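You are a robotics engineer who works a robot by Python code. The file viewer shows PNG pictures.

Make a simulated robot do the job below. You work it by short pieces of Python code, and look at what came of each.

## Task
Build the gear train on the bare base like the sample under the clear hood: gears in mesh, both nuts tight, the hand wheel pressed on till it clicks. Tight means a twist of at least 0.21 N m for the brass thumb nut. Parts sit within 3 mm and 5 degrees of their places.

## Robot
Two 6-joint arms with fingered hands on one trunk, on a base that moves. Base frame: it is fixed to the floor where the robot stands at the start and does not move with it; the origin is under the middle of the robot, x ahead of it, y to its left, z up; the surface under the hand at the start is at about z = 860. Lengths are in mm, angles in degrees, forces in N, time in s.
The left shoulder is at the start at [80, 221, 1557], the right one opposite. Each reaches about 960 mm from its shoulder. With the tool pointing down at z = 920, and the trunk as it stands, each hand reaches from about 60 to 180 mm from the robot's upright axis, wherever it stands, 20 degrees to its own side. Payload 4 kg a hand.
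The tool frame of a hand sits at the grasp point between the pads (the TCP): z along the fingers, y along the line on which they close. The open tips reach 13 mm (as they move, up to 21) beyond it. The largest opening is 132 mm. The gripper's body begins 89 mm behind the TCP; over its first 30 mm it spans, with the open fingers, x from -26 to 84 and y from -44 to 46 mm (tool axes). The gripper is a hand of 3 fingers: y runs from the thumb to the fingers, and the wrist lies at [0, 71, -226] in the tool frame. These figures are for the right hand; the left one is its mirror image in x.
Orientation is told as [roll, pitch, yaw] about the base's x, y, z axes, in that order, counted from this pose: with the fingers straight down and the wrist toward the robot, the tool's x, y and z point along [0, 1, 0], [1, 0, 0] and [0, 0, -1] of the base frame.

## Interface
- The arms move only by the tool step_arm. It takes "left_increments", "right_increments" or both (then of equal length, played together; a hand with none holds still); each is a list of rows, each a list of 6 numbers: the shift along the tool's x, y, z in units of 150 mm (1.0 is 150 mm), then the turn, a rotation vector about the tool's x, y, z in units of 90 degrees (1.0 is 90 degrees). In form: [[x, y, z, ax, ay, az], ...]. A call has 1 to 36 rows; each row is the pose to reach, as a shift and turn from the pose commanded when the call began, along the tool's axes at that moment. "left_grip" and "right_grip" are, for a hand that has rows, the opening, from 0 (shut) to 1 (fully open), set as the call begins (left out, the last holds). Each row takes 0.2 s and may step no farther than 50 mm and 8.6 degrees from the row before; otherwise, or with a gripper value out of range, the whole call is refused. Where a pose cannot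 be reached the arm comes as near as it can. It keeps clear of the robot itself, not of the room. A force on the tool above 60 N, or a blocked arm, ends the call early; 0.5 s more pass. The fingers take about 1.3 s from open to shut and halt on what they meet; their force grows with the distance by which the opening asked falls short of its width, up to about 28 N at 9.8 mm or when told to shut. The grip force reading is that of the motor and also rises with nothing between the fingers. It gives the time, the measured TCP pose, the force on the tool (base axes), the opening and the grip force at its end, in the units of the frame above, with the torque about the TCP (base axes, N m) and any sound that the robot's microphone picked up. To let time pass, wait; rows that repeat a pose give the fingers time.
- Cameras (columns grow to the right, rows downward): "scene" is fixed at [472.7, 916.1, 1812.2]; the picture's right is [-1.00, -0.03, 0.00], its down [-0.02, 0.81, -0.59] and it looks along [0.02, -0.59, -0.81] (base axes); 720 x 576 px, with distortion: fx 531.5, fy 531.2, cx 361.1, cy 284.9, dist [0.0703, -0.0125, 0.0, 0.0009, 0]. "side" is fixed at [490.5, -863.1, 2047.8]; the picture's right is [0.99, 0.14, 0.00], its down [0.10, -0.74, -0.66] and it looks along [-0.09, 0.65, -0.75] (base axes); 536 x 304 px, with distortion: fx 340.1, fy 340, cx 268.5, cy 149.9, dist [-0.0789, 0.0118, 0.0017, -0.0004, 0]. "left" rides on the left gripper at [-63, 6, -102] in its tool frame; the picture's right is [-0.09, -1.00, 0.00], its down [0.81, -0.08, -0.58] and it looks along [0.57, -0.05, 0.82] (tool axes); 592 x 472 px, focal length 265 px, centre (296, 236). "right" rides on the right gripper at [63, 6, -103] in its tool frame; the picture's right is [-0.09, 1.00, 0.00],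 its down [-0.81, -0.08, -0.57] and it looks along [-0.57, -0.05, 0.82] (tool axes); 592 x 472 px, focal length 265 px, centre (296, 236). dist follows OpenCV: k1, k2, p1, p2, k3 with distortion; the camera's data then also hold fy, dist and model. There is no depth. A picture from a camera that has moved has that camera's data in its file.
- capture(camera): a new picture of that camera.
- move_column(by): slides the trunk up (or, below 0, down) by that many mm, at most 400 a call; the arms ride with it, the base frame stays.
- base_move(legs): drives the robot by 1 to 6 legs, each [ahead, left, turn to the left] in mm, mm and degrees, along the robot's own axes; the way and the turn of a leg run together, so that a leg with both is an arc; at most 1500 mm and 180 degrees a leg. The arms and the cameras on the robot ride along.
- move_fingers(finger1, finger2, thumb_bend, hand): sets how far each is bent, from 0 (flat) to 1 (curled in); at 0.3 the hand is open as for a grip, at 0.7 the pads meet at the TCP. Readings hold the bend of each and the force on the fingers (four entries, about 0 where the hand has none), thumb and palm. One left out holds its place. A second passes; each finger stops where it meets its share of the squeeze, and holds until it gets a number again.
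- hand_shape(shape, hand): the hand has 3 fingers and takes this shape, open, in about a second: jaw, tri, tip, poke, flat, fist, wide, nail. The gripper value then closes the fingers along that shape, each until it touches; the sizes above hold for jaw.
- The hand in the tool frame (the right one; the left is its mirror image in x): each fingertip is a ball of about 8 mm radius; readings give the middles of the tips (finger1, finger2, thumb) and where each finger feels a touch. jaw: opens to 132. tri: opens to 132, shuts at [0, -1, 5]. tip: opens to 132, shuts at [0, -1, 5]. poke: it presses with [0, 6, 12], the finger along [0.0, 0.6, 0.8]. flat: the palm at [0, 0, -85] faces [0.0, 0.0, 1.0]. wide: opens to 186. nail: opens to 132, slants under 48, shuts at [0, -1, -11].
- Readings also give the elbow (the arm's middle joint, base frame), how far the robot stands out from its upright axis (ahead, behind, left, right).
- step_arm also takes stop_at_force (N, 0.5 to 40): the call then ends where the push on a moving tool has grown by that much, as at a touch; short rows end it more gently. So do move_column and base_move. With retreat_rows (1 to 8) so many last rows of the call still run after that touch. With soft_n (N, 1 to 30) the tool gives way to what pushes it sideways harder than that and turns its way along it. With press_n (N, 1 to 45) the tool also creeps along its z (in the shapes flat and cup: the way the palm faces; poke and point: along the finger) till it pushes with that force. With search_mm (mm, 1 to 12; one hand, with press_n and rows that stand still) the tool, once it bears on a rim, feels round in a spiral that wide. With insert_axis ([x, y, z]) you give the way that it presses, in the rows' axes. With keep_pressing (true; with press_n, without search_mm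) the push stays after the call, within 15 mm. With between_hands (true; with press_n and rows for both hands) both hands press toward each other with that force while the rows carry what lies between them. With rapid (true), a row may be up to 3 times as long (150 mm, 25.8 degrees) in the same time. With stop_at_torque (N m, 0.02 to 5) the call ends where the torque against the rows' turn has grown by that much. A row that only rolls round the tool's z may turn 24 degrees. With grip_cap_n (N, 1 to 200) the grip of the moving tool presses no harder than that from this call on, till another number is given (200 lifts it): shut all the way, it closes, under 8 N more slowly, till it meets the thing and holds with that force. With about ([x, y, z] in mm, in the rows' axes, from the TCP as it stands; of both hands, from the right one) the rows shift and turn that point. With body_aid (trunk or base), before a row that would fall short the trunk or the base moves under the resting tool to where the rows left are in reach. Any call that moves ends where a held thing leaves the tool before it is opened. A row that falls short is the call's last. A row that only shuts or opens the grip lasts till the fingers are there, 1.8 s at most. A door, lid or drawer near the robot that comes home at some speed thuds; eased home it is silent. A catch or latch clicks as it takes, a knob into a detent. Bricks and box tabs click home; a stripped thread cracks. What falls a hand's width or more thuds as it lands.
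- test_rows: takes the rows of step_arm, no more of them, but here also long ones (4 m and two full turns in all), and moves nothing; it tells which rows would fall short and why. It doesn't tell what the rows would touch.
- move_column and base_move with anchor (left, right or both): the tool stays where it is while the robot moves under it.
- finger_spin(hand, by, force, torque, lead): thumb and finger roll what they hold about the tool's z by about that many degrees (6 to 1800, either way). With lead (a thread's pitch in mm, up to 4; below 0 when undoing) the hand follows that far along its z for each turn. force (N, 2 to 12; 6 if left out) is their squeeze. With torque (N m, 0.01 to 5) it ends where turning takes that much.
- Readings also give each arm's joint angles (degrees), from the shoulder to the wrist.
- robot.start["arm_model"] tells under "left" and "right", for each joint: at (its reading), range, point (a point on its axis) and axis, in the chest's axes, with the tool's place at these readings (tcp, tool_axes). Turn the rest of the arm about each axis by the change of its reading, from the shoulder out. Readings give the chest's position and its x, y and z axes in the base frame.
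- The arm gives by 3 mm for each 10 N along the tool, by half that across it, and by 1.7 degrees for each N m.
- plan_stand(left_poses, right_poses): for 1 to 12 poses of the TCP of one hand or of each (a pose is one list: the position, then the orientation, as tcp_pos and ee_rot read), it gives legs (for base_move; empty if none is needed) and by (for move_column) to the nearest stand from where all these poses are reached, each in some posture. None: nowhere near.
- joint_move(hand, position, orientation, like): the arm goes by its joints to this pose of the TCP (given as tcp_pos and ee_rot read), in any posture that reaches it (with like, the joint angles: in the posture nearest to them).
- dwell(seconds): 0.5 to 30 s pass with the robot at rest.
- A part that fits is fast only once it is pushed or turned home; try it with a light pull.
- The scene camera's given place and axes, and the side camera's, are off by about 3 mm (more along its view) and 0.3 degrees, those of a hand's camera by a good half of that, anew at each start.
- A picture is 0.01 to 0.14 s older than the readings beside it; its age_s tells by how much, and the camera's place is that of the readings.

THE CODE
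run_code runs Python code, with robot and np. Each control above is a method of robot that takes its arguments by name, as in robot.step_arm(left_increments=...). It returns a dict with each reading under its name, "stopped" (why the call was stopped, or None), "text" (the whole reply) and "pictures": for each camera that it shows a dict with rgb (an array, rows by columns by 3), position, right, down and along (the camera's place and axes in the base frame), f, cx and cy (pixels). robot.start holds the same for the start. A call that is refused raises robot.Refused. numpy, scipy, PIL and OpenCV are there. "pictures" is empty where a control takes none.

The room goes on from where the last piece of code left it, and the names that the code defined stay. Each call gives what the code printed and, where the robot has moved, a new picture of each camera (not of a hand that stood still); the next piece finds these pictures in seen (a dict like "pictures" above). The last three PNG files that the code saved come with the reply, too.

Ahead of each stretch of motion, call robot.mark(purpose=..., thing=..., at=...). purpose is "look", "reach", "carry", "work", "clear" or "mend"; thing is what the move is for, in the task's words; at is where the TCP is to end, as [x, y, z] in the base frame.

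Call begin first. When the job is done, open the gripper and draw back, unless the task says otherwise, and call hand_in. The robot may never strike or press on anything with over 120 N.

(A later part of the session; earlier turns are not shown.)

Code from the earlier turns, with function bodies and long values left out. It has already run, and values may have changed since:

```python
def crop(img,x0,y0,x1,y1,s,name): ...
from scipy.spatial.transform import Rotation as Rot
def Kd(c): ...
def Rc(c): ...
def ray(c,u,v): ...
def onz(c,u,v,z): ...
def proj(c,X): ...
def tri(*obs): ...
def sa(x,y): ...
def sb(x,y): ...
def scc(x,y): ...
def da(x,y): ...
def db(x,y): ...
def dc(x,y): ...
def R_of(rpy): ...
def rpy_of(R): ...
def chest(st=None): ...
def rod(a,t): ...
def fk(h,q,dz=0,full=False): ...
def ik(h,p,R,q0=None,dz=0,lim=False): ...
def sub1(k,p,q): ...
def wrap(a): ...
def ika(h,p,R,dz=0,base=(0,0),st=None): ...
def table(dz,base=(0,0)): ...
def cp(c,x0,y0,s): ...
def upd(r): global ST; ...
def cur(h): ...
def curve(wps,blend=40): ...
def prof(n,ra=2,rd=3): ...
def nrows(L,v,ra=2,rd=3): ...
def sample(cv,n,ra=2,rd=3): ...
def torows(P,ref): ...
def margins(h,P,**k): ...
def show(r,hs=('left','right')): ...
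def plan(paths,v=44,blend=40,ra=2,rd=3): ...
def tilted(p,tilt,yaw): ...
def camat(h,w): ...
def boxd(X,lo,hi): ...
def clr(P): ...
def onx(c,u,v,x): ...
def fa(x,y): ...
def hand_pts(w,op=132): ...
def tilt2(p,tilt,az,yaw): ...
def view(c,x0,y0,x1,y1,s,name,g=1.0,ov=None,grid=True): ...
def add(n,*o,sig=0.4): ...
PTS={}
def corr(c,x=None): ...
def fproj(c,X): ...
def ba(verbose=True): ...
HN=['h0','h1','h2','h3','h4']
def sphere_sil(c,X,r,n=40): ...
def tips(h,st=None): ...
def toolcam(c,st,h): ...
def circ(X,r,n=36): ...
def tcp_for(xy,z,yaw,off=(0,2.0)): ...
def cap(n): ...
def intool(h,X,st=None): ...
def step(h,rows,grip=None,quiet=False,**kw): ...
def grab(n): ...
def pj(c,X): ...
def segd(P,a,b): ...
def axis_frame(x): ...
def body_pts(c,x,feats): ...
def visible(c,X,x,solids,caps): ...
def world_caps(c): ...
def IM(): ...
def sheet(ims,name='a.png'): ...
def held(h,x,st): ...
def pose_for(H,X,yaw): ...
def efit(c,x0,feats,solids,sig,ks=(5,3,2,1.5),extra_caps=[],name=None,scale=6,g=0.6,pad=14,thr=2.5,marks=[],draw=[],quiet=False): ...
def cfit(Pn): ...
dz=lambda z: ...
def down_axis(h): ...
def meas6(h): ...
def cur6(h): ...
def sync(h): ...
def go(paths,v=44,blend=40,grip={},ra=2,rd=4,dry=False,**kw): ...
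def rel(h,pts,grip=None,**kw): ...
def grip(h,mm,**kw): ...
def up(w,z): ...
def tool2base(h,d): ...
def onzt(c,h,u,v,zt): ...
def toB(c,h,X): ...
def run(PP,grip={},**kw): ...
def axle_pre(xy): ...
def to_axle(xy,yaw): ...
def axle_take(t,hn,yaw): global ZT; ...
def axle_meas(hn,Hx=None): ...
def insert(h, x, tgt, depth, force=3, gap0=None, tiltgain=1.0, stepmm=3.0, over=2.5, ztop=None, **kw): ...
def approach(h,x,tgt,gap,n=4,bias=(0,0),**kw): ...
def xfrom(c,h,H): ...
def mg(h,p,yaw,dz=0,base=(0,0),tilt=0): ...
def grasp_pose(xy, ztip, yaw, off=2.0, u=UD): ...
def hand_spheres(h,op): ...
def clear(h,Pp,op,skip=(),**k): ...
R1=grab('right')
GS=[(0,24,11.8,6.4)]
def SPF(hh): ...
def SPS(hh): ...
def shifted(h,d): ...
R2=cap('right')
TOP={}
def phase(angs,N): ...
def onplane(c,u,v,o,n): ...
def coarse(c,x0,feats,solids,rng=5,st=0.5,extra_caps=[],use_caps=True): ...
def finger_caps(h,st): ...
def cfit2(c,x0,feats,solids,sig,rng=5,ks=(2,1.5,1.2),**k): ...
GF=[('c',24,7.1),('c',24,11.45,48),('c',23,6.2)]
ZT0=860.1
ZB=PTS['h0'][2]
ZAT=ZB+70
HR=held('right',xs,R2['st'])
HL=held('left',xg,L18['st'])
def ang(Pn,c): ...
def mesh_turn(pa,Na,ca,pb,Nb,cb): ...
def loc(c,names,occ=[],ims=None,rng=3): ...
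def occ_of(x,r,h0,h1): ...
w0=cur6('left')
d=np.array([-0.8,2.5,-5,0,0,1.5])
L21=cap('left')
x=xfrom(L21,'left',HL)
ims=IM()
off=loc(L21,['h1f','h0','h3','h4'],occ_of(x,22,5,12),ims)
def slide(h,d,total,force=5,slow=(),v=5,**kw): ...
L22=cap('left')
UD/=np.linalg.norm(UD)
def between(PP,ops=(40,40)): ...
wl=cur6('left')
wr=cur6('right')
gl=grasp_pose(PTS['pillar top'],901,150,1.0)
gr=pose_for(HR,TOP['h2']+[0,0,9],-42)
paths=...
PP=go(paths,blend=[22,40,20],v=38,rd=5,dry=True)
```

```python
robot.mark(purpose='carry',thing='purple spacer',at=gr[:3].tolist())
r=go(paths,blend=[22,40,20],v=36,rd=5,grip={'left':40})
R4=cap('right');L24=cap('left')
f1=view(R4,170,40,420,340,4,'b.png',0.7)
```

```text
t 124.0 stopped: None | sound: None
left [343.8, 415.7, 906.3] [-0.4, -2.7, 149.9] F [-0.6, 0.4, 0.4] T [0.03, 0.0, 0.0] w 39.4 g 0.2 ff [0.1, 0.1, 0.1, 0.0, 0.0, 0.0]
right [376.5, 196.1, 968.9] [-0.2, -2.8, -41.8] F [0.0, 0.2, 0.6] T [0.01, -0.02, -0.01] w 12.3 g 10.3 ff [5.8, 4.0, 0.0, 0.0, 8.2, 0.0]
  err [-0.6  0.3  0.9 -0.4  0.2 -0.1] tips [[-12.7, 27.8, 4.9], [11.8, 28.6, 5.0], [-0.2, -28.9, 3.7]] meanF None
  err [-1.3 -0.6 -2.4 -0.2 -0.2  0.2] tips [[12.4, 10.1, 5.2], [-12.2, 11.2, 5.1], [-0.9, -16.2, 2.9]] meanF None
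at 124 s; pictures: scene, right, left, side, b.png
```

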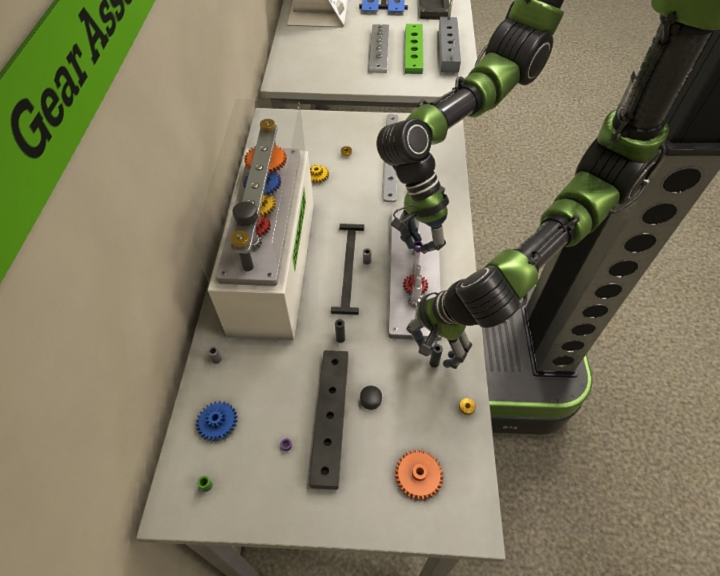

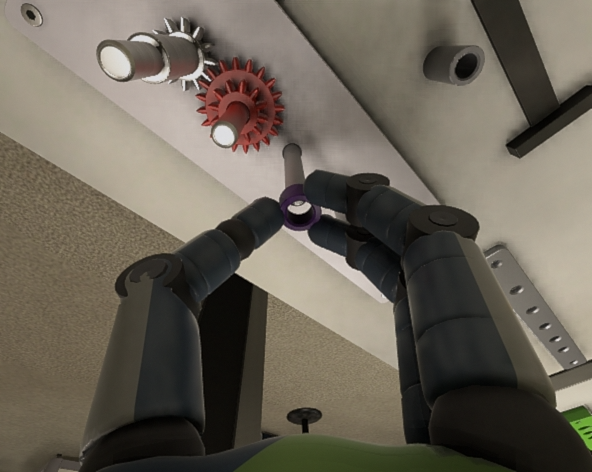

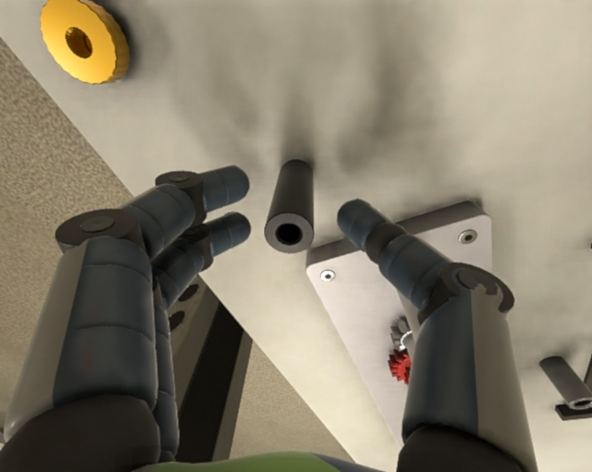

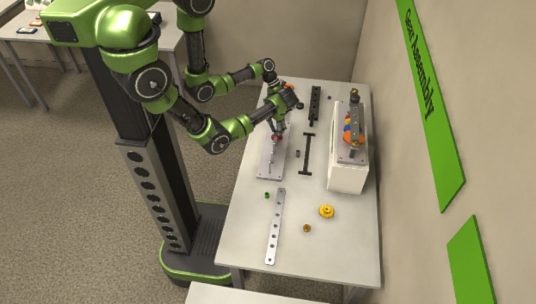

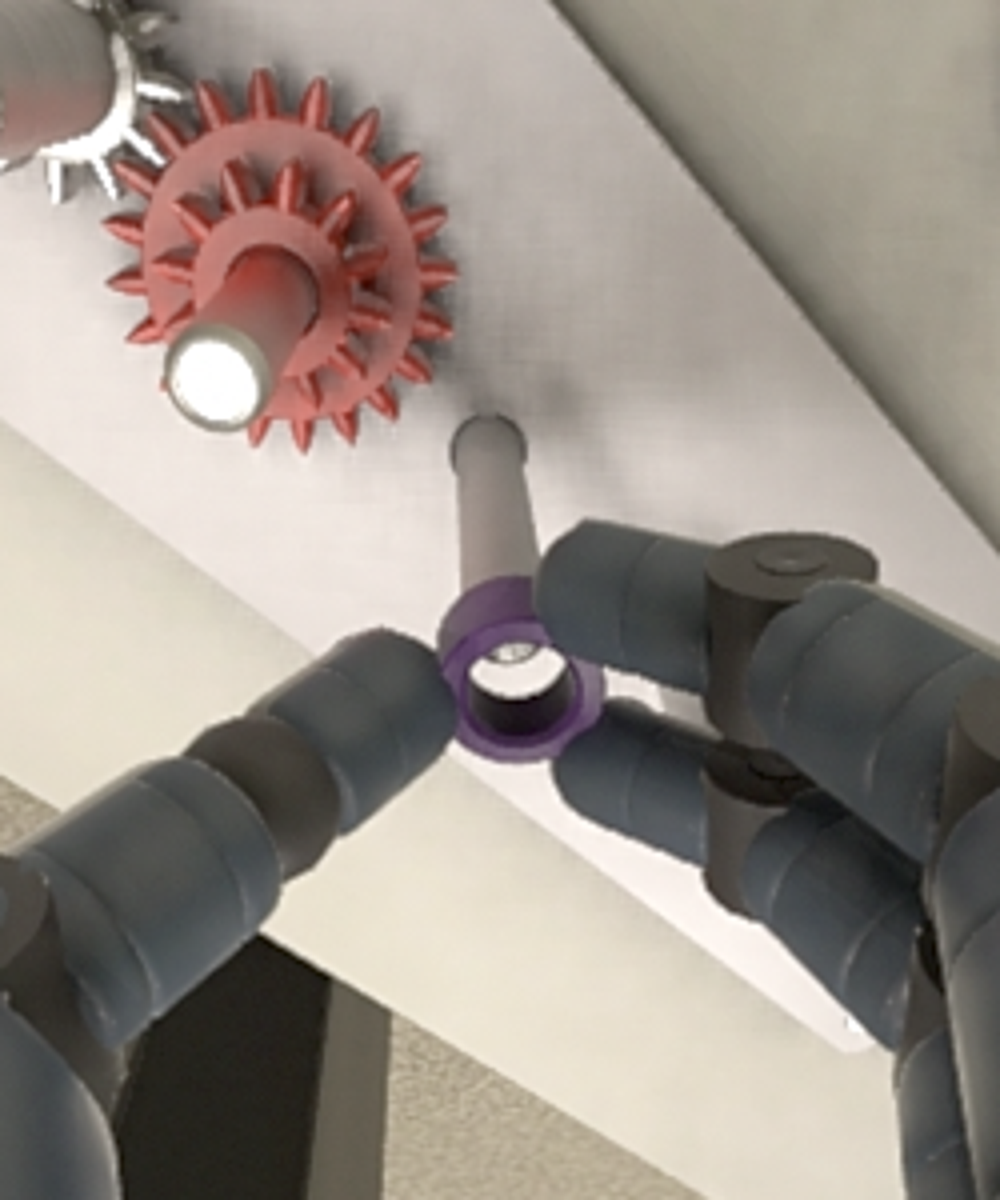

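```python
def snap(c,X,F,So=[],rng=3,ims=None,occ=[]):
    x=cfit2(c,np.r_[X,0,0],F,So,[3,3,.02,.02,.02],rng=rng,name=ims,scale=4,pad=6,g=0.8,quiet=True,extra_caps=occ)
    return (c,)+tuple(pj(corr(c),x[None,:3])[0])
ims=IM()
add('h2',f1(489,452))
add('grey',snap(R4,PTS['grey'],[('c',0,9.9),('c',0,7.2)],ims=ims))
add('base screw3',snap(R4,PTS['base screw3'],[('c',0,5.2),('c',0,2)],ims=ims),sig=0.8)
for i in (0,1,2,3,4,5): add('bridge h%d'%i,snap(R4,PTS['bridge h%d'%i],[('c',0,5.3 if i==0 else 7.2)],ims=ims),sig=0.6)
add('purpleR',snap(R1,PTS['purpleR'],[('c',0,9.9),('c',0,7.3)],ims=ims))
add('pillar top',snap(L24,PTS['pillar top'],[('c',0,9.8),('c',0,5)],ims=ims))
add('nutL',snap(L24,PTS['nutL'],[('c',0,4.6)],ims=ims),sig=0.8)
sheet(ims)
ba(False)
for n in HN+['studR top','studL top','greenR','yellow','nutR','nutL','grey','pillar top','bridge h0','bridge h6']: print(n,PTS[n])
cc=corr(R4)
print('a1 top',onz(cc,*f1(213,382)[1:],ZAT),TOP['h1'],'a2 foot',onz(cc,*f1(489,452)[1:],ZB),'drive top',onz(cc,115.5,62,ZB+87.5),TOP['h0'])
ims=IM()
xs=cfit2(R2,np.r_[291.3,-131,ZT0,0,0],SPF(12),SPS(12),[3,3,.05,.3,.3],name=ims,scale=6)
HR=held('right',xs,R2['st']);print(HR[0],np.round(HR[1],3).tolist(),xfrom(R4,'right',HR))
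PLF=[('c',60,9.8),('c',60,5),('s',2,58,10),('c',0.4,10)];PLS=[(0,60,10,4.4)]
xp=cfit2(L24,np.r_[PTS['pillar top'][:2],ZT0,0,0],PLF,PLS,[3,3,.05,.1,.1],rng=2,name=ims,scale=5);print(intool('left',xp[:3]+[0,0,41],L24['st']))
sheet(ims,'b.png')
```

```text
scene [-0.32, 0.82, -8.23, 0.43, 0.02, -0.07] [2.07, 1.91, 1.85, 0.09, 0.1, 0.09]
side [0.1, -0.59, 0.07, -0.09, 0.02, 0.08] [2.66, 2.68, 3.3, 0.1, 0.1, 0.15]
left [0.99, 0.21, 1.84, 0.13, -0.13, 0.1] [0.43, 0.44, 0.45, 0.07, 0.08, 0.07]
right [-1.57, 1.6, -1.02, 0.19, 0.04, 0.06] [0.61, 0.61, 0.57, 0.11, 0.08, 0.09]
  res studR top scene [ 0.4 -1.5]
cost 43.16256272053176 407
h0 [378.  281.7 878.6]
h1 [376.8 241.8 878.6]
h2 [376.  196.8 878.6]
h3 [374.7 146.8 878.5]
h4 [373.5  91.7 878.6]
studR top [371.6  30.3 964.3]
studL top [378.8 336.4 964.3]
greenR [375.1 -80.1 884.2]
yellow [ 621.5 -120.8  884.2]
nutR [ 548.4 -208.6  874.8]
nutL [286.5 510.5 874.8]
grey [484.3 159.8 896.1]
pillar top [342.7 416.1 920.5]
bridge h0 [ 424.7 -353.   868.9]
bridge h6 [431.6 -48.9 868.9]
a1 top [376.6 242.2 948.5] [376.2 241.7 948.5] a2 foot [376.5 197.2 878.5] drive top [378.5 281.3 966. ] [377.8 281.7 966. ]
  fit [290.59, -130.03, 860.1, -0.09, -0.02] n 69 med res px 0.34
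[-1.7 -2.3 13.7] [0.0, 0.045, -0.999] [374.1 195.9 955.1  -0.    0.3]
  fit [342.23, 415.8, 860.1, 0.01, -0.04] n 172 med res px 0.19
[0.7 1.2 5.3]
at 124 s; pictures: a.png, b.png
```

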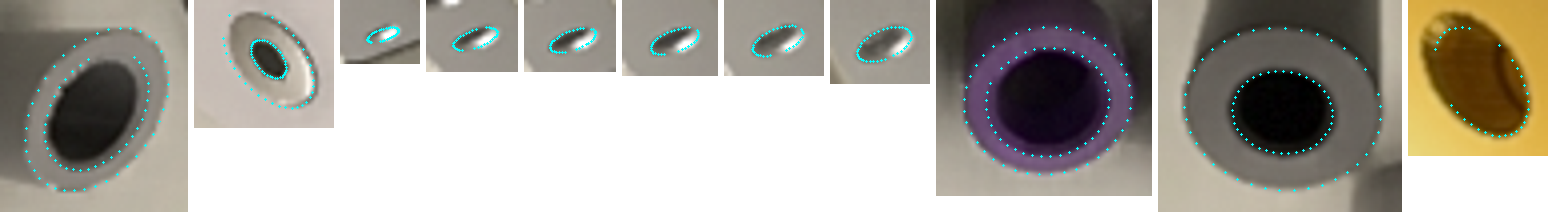

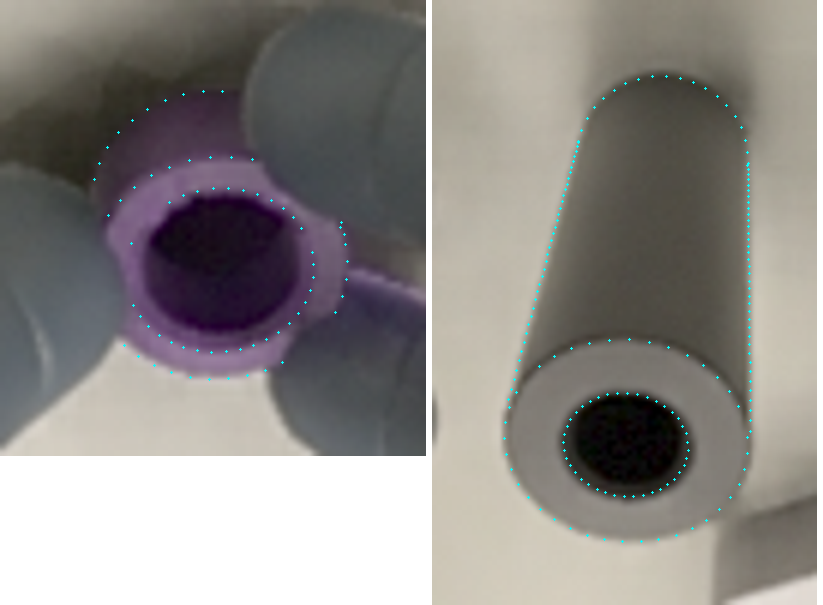

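```python
robot.mark(purpose='carry',thing='purple spacer',at=[378,197,893])
r=slide('right',[1.3,0.7,0],79.5,force=4)
R5=cap('right');print(xfrom(R5,'right',HR));f1=view(R5,190,70,400,330,4,'a.png',0.7)
```

```text
t 128.1 stopped: stopped in row 18 (right hand): the force on the tool changed by as much as was asked; the commanded pose now lies on the row's line, as far along as the tool got | sound: None
right [376.7, 196.1, 896.6] [-0.3, -2.8, -41.8] F [-2.6, 0.1, 0.0] T [0.02, 0.04, 0.02] w 11.5 g 9.9 ff [4.4, 4.9, 0.1, 0.1, 9.7, 0.0]
  err [-1.9 -1.   5.8 -0.2 -0.1  0.1] tips [[12.4, 10.1, 5.2], [-12.0, 10.1, 5.1], [-0.9, -16.2, 2.9]] meanF None
[374.3 195.9 882.8   0.1   0.4]
at 128 s; pictures: scene, right, side, a.png
```

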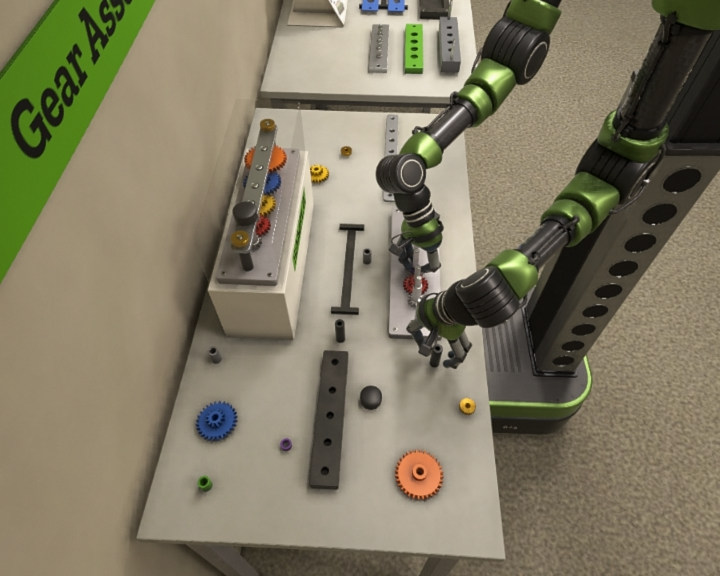

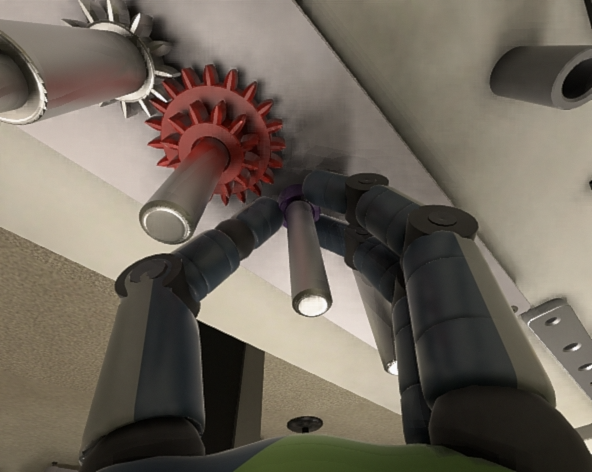

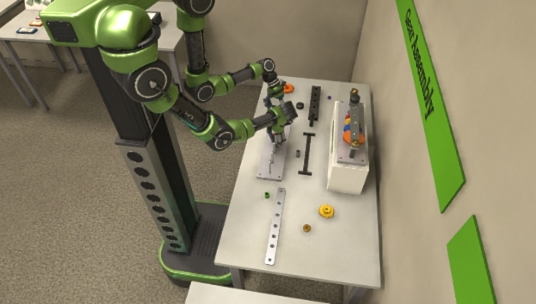

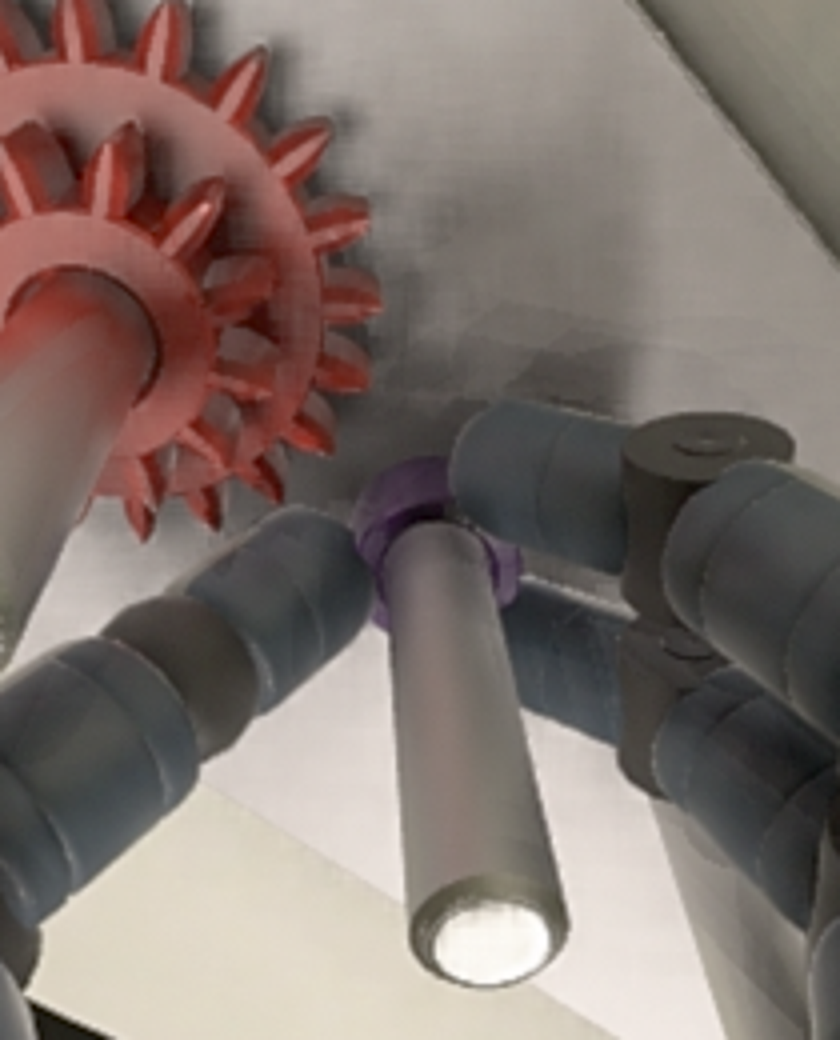

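```python
robot.mark(purpose='clear',thing='purple spacer',at=[377,196,990])
wl=shifted('left',[0.6,0,0])
r=run({'left':[wl]*8,'right':[cur6('right')]*2+[cur6('right')+dz(z) for z in (2,8,20,36,52,64)]},{'left':0,'right':24},grip_cap_n=10)
print(r.get('left_touch'))
R6=cap('right');L25=cap('left');f1=view(R6,170,50,400,300,4,'a.png',0.7);view(L25,230,140,370,270,5,'b.png',0.6)
```

```text
t 132.0 stopped: None | sound: None
left [343.9, 415.3, 906.3] [-0.2, -2.8, 150.0] F [0.0, 0.2, -0.5] T [0.03, 0.03, 0.02] w 10.3 g 10.0 ff [6.2, 4.3, 0.0, 0.2, 8.8, 0.1]
right [377.6, 195.8, 962.4] [-0.2, -2.8, -41.8] F [0.0, -0.3, -0.3] T [0.0, 0.0, 0.01] w 24.2 g 0.0 ff [0.0, 0.0, 0.0, 0.0, 0.1, 0.0]
  err [ 0.   0.3  0.5 -0.  -0.   0. ] tips [[-12.3, 14.4, 5.3], [11.8, 11.7, 4.6], [-0.3, -12.2, 2.7]] meanF None
  err [ 0.9 -0.3  1.8  0.1  0.   0. ] tips [[12.4, 19.6, 5.3], [-12.0, 20.2, 4.9], [-0.3, -21.5, 3.8]] meanF None
[[-7.5, 11.3, 5.8], [6.2, 9.2, 5.0], [-1.1, -5.1, 4.7]]
at 132 s; pictures: scene, right, left, side, a.png, b.png
```

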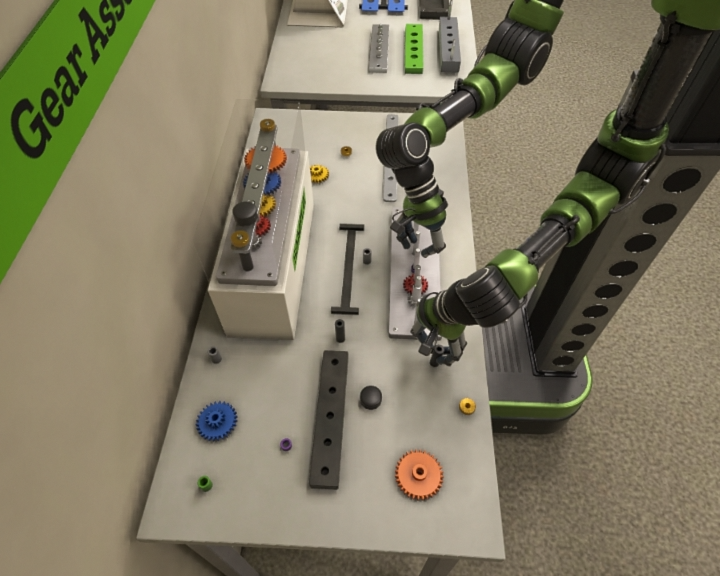

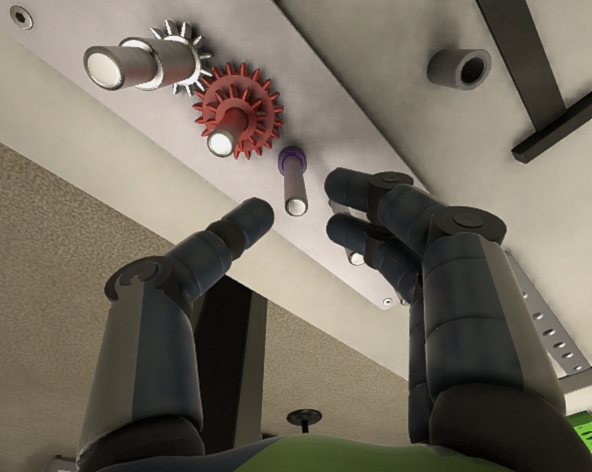

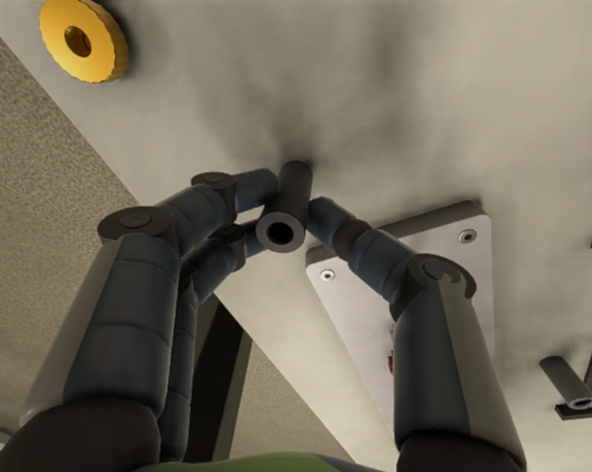

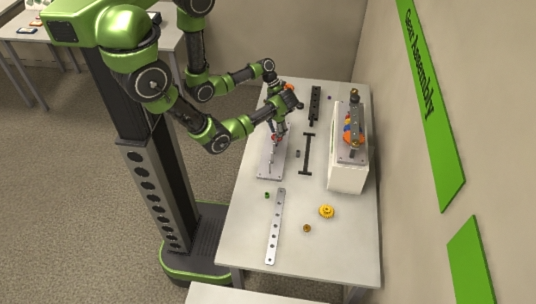

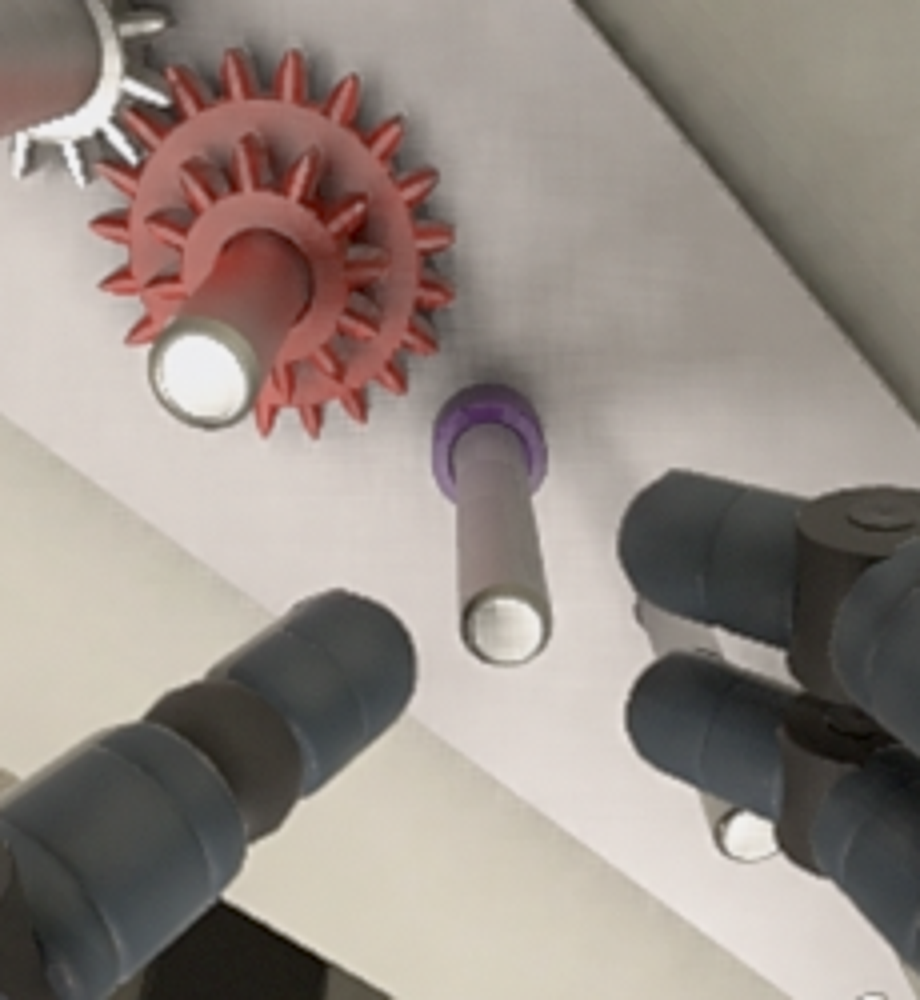

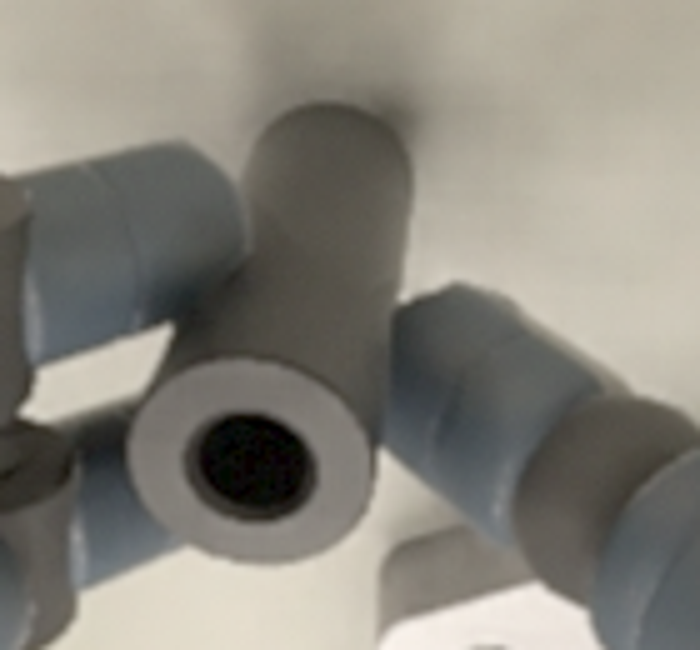

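```python
ims=IM()
tp=onz(corr(L25),281,232.5,ZT0+60);x0=np.r_[xp[:3],np.degrees((tp-xp[:3])[:2]/60)]
xp2=efit(L25,x0,PLF,PLS,[2,2,.1,3,3],ks=(3,2,1.5),name=ims,scale=5);sheet(ims)
HL=held('left',xp2,L25['st']);print(HL[0],np.round(HL[1],3).tolist())
def U(t): u=np.array([0,t,-1.]);return u/np.linalg.norm(u)
wl=cur6('left');wr=cur6('right')
gl=pose_for(HL,PTS['studL top']+[0,0,10],150);gr=grasp_pose(PTS['yellow'],ZT0+11.5,-80,0.5,U(0.025))
paths={'left':[up(wl,gl[2]+14),up(gl,gl[2]+14),gl],'right':[up(wr,1000),[500,-40,985,0,-2,-65],up(gr,925),gr]}
PP=go(paths,blend=[22,40,20],v=38,rd=5,dry=True);clear('left',PP['left'],12,skip=['pil1']);clear('right',PP['right'],80,skip=['h2']);between(PP);print(PP['left'][:,:3].round().tolist())
```

```text
fit [342.11, 415.42, 860.13, -2.72, 1.5] n 137 med res px 0.25
[ 1.  -0.6 46.2] [-0.002, 0.103, -0.995]
left 17 margins [33, 31, 29, 27, 25, 23, 21, 18, 17, 18, 20, 21, 22, 24, 25, 25, 26]
right 17 margins [21, 17, 16, 15, 14, 13, 12, 12, 12, 14, 18, 22, 26, 25, 18, 12, 8]
left clearance {}
right clearance {'table': 3.8, 'h3': 21.9}
between hands 122
[[344.0, 415.0, 911.0], [344.0, 415.0, 922.0], [344.0, 415.0, 938.0], [344.0, 415.0, 954.0], [344.0, 415.0, 970.0], [344.0, 415.0, 986.0], [344.0, 415.0, 1002.0], [344.0, 415.0, 1018.0], [347.0, 408.0, 1031.0], [354.0, 394.0, 1034.0], [361.0, 379.0, 1034.0], [368.0, 365.0, 1034.0], [374.0, 353.0, 1033.0], [379.0, 344.0, 1031.0], [382.0, 338.0, 1027.0], [383.0, 335.0, 1023.0], [383.0, 335.0, 1020.0]]
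at 132 s; pictures: a.png
```

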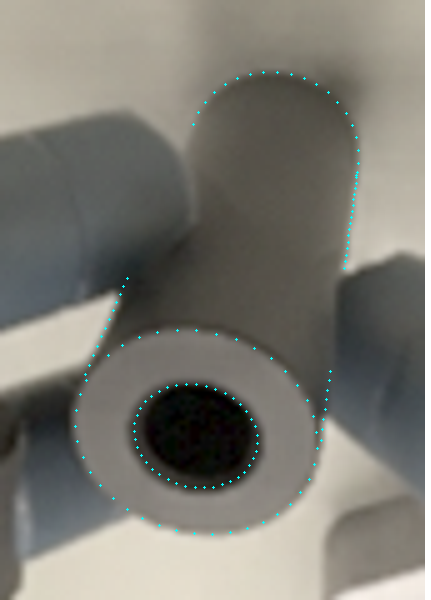

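```python
paths['left']=[up(wl,950),gl+[-10,25,12,0,0,0],gl]
robot.mark(purpose='carry',thing='pillar',at=gl[:3].tolist())
r=go(paths,blend=[22,20,20],v=38,rd=5,grip={'right':80})
R7=cap('right');L26=cap('left')
ims=IM()
x=efit(L26,xfrom(L26,'left',HL),PLF,PLS,[2,2,.1,3,3],ks=(4,3,2,1.5),name=ims,scale=5,pad=30);HL=held('left',x,L26['st']);print(HL[0],np.round(HL[1],3).tolist())
off=loc(L26,['h0','h1','h2','studLf'][:3],occ_of(x,10,0,60),ims)
xg=cfit2(R7,np.r_[PTS['yellow'][:2],ZT0,0,0],GF,GS,[3,3,.05,.05,.05],rng=4,name=ims,draw=[('c',24,17.3,60),('c',12,32.3,90)],scale=4,pad=6);print(intool('right',xg[:3]+[0,0,11]))
sheet(ims)
```

```text
t 136.6 stopped: None | sound: None
left [382.9, 334.9, 1020.1] [-0.4, -5.9, 149.9] F [-0.7, 0.3, 0.2] T [0.01, -0.03, -0.03] w 9.7 g 10.8 ff [7.4, 4.4, 0.0, 0.0, 9.5, 0.0]
right [623.4, -120.1, 876.8] [0.2, -1.2, -80.2] F [-1.5, -0.1, 0.1] T [0.05, 0.0, 0.0] w 79.6 g 0.1 ff [0.0, 0.0, 0.0, 0.0, 0.0, 0.0]
  err [ 0.1 -0.1 -0.2 -0.3  0.  -0.1] tips [[-11.9, 13.8, 4.8], [12.3, 11.3, 4.8], [-0.3, -13.0, 3.8]] meanF None
  err [ 2.   0.1  0.7  0.2  0.2 -0.2] tips [[12.7, 47.8, 4.9], [-12.1, 47.9, 6.0], [-0.4, -48.8, 4.2]] meanF None
  fit [378.43, 337.56, 974.09, 1.86, -2.54] n 135 med res px 0.32
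[ 0.3  0.4 46.3] [0.015, 0.053, -0.998]
   h0 [0.34, 3.22]
   h1 [0.8, -0.59]
   h2 [-0.08, -0.29]
  fit [619.81, -121.5, 860.11, 0.0, 0.0] n 124 med res px 0.32
[-3.8  0.6  5.7]
at 137 s; pictures: scene, right, left, side, a.png
```

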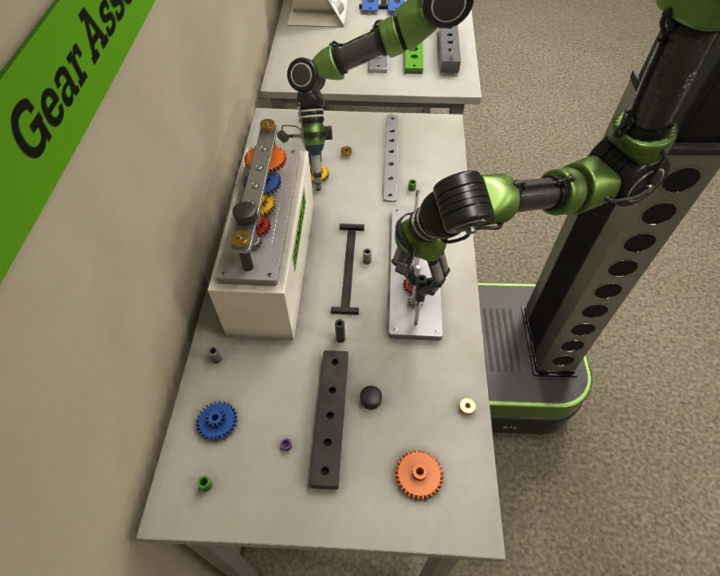

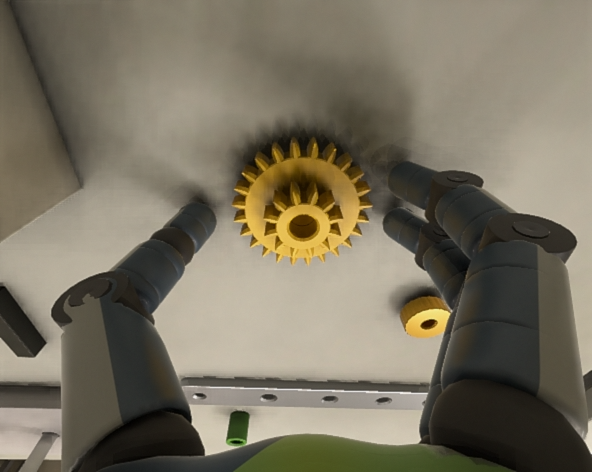

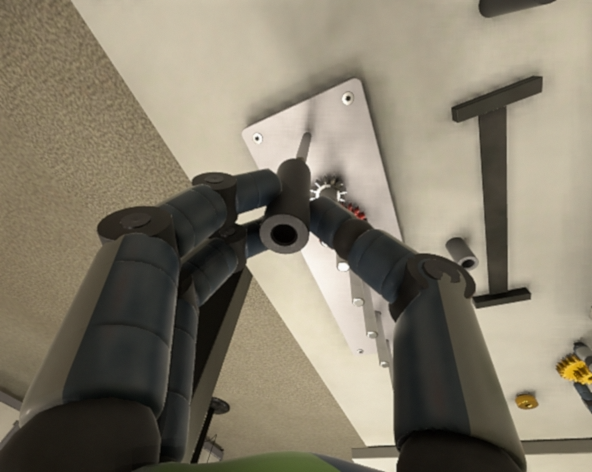

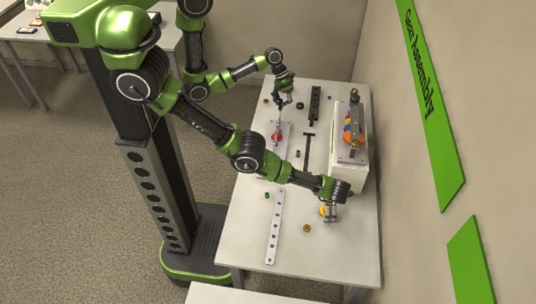

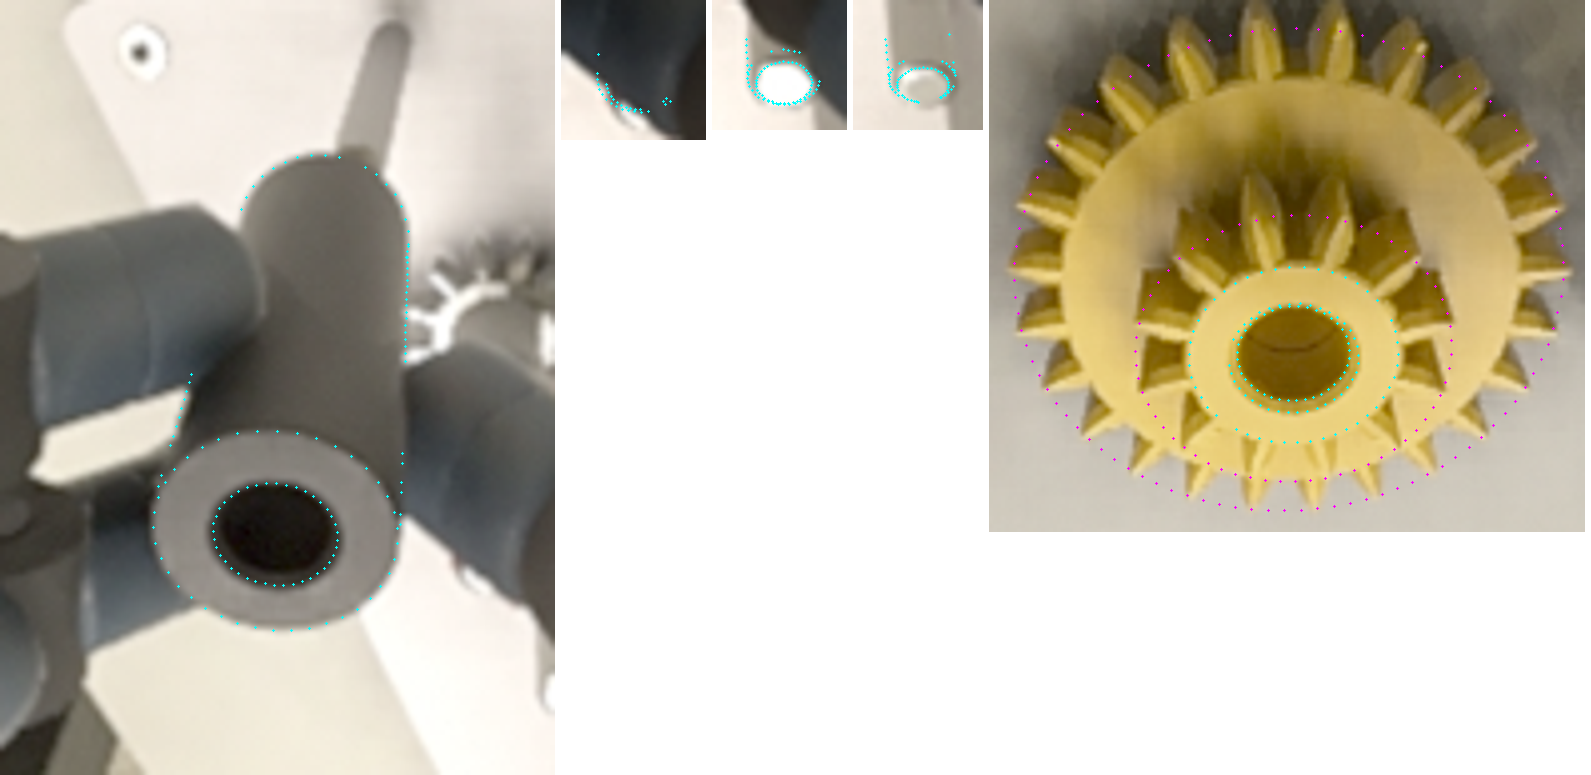

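```python
ims=IM();cc=corr(L26)
for n in('base screw3','base screw4'):
    o=snap(L26,PTS[n],[('c',0,5.2),('c',0,1.9)],ims=ims);print(n,onz(cc,*o[1:],PTS[n][2])-PTS[n])
xs=cfit2(L26,np.r_[PTS['studL top'][:2],ZB,0,0],[('c',0,3.9),('s',2,58,3.9)],[(0.2,80,3.9)],[3,3,.02,.02,.02],rng=3,name=ims,scale=6,pad=6,g=0.8,extra_caps=occ_of(x,10,0,60));print(xs[:2]-PTS['studL top'][:2],x)
sheet(ims)
```

```text
base screw3 [-0.6 -0.   0. ]
base screw4 [ 0.2 -0.2  0. ]
  fit [379.05, 335.85, 878.48, -0.0, -0.0] n 98 med res px 0.12
[ 0.2 -0.5] [378.4 337.6 974.1   1.9  -2.5]
at 137 s; pictures: a.png
```

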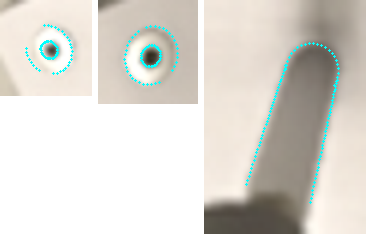

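```python
def put(h,x,tgt,depth,force=4,v=5,over=2.5,trans=0.5,slow=(),dyaw=0,tiltgain=1.0,**kw):
    # x: part's lower end in this picture's frame, tgt: entry point in the same frame
    o,a,b,u=axis_frame(x);w0=cur6(h);m=meas6(h)
    dR=Rot.from_rotvec([0,0,np.radians(dyaw)]).as_matrix()@Rot.from_rotvec(np.cross(u,[0,0,1.])*tiltgain).as_matrix()
    r1=rpy_of(dR@R_of(w0[3:]));r1[2]=w0[5]+wrap(r1[2]-w0[5])
    w1=np.r_[np.array([tgt[0],tgt[1],o[2]])+dR@(m[:3]-o)+(1-trans)*(w0[:3]-m[:3]),r1]
    gap=o[2]-tgt[2];n0=max(2,int(np.ceil(np.linalg.norm((w1-w0)[:2])/3)),int(abs(dyaw)/4)+1);z0=max(0,gap-4);rows=[]
    for i in range(1,n0+1): rows.append(w0+(w1-w0)*min(1,i/(n0-0.3))+dz(-z0*i/n0))
    z=z0;tot=gap+depth+over
    while z<tot-0.01:
        s=2.0 if z<gap+3 else (2.5 if z>tot-7 or any(gap+a_-5<z<gap+a_+2 for a_ in slow) else v)
        z=min(z+s,tot);rows.append(w1+dz(-z))
    print('shift',(w1-w0),'gap %.1f'%gap,'expect z %.1f'%(w1[2]-gap-depth),len(rows))
    return run({h:rows},stop_at_force=force,**kw)
robot.mark(purpose='carry',thing='pillar',at=[381,335,925])
r=put('left',x,[378.9,336.0,964.3],964.3-ZB)
L27=cap('left');print(xfrom(L27,'left',HL))
```

```text
shift [-1.   0.4  0.1  1.3  2.9 -0.1] gap 9.8 expect z 924.7 24
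t 141.9 stopped: None | sound: None
left [382.3, 335.5, 923.3] [0.8, -3.0, 149.9] F [-1.3, -3.5, 1.8] T [-0.01, 0.0, 0.01] w 9.7 g 9.5 ff [7.0, 5.8, 0.0, 0.0, 10.2, 0.0]
  err [ 0.4  0.1  1.1 -0.2  0.   0. ] tips [[-11.3, 14.2, 3.6], [12.3, 11.3, 4.8], [-0.3, -13.0, 3.8]] meanF None
[379.4 336.2 877.1  -0.1  -0. ]
at 142 s; pictures: scene, left, side
```

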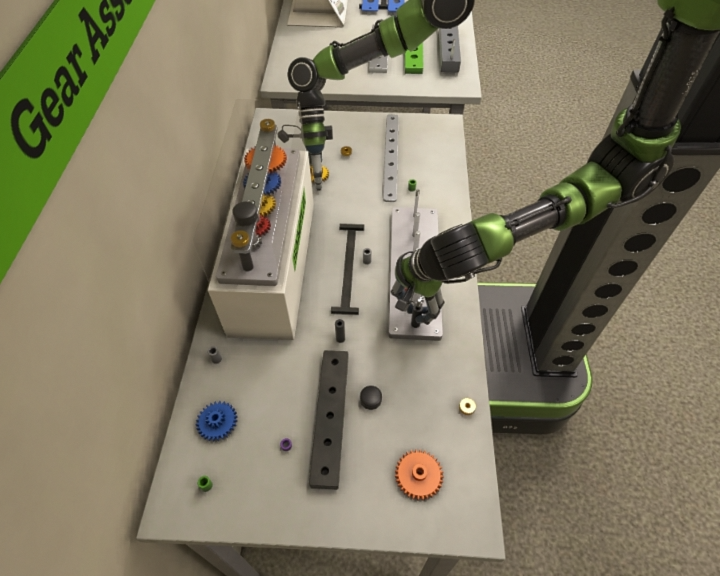

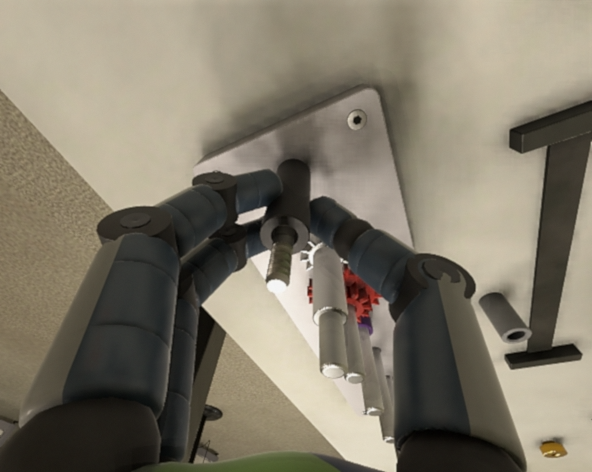

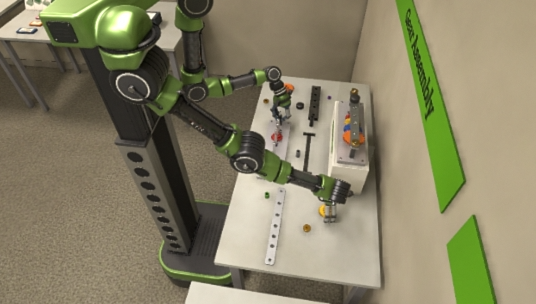

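```python
R7=cap('right');ims=IM()
xg=cfit2(R7,np.r_[620,-121,ZT0,0,0],GF,GS,[3,3,.05,.05,.05],rng=3,name=ims,draw=[('c',12,32.3,90)],scale=3,pad=6);t=intool('right',xg[:3]+[0,0,11]);print(t,meas6('right'),cur6('right'))
sync('right')
wr=shifted('right',[t[0]+0.8,t[1]-0.3,0]);wr[2]=ZT0+15.3
robot.mark(purpose='reach',thing='yellow gear',at=wr[:3].tolist())
r=run({'right':[(cur6('right')+wr)/2]+[wr]*7,'left':[cur6('left')]*8},{'right':0,'left':32},grip_cap_n=14)
print(r.get('right_touch'))
R8=cap('right');view(R8,200,110,410,290,4,'a.png',0.7)
```

```text
fit [620.4, -122.18, 860.1, 0.0, -0.0] n 122 med res px 0.24
[-1.7  2.4  5.5] [ 621.6 -119.4  876.6    0.2   -1.2  -80.2] [ 622.2 -120.1  876.4    0.1   -1.3  -80.1]
t 143.8 stopped: None | sound: None
right [620.7, -121.8, 875.1] [0.2, -1.1, -80.2] F [0.3, -0.4, 0.6] T [0.04, -0.01, -0.04] w 57.4 g 13.8 ff [8.2, 6.3, 0.1, 0.1, 14.8, 0.1]
left [381.2, 335.4, 922.7] [0.8, -3.0, 149.9] F [-0.2, 0.6, -0.3] T [0.0, 0.0, 0.01] w 32.2 g 0.1 ff [0.0, 0.1, 0.0, 0.1, 0.0, 0.1]
  err [-0.4 -0.2 -0.3  0.   0.1  0. ] tips [[12.2, 38.4, 5.2], [-11.5, 36.5, 4.8], [-0.5, -36.3, 2.1]] meanF [-0.05, -0.17, 1.49]
  err [-0.8 -0.1  0.  -0.1  0.   0. ] tips [[-12.7, 23.5, 5.6], [11.6, 23.7, 4.9], [-0.5, -25.5, 3.7]] meanF [-0.33, -0.13, 0.01]
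[[10.3, 33.1, 5.1], [-9.1, 31.4, 4.4], [0.2, -31.3, 4.2]]
at 144 s; pictures: scene, right, left, side, a.png
```

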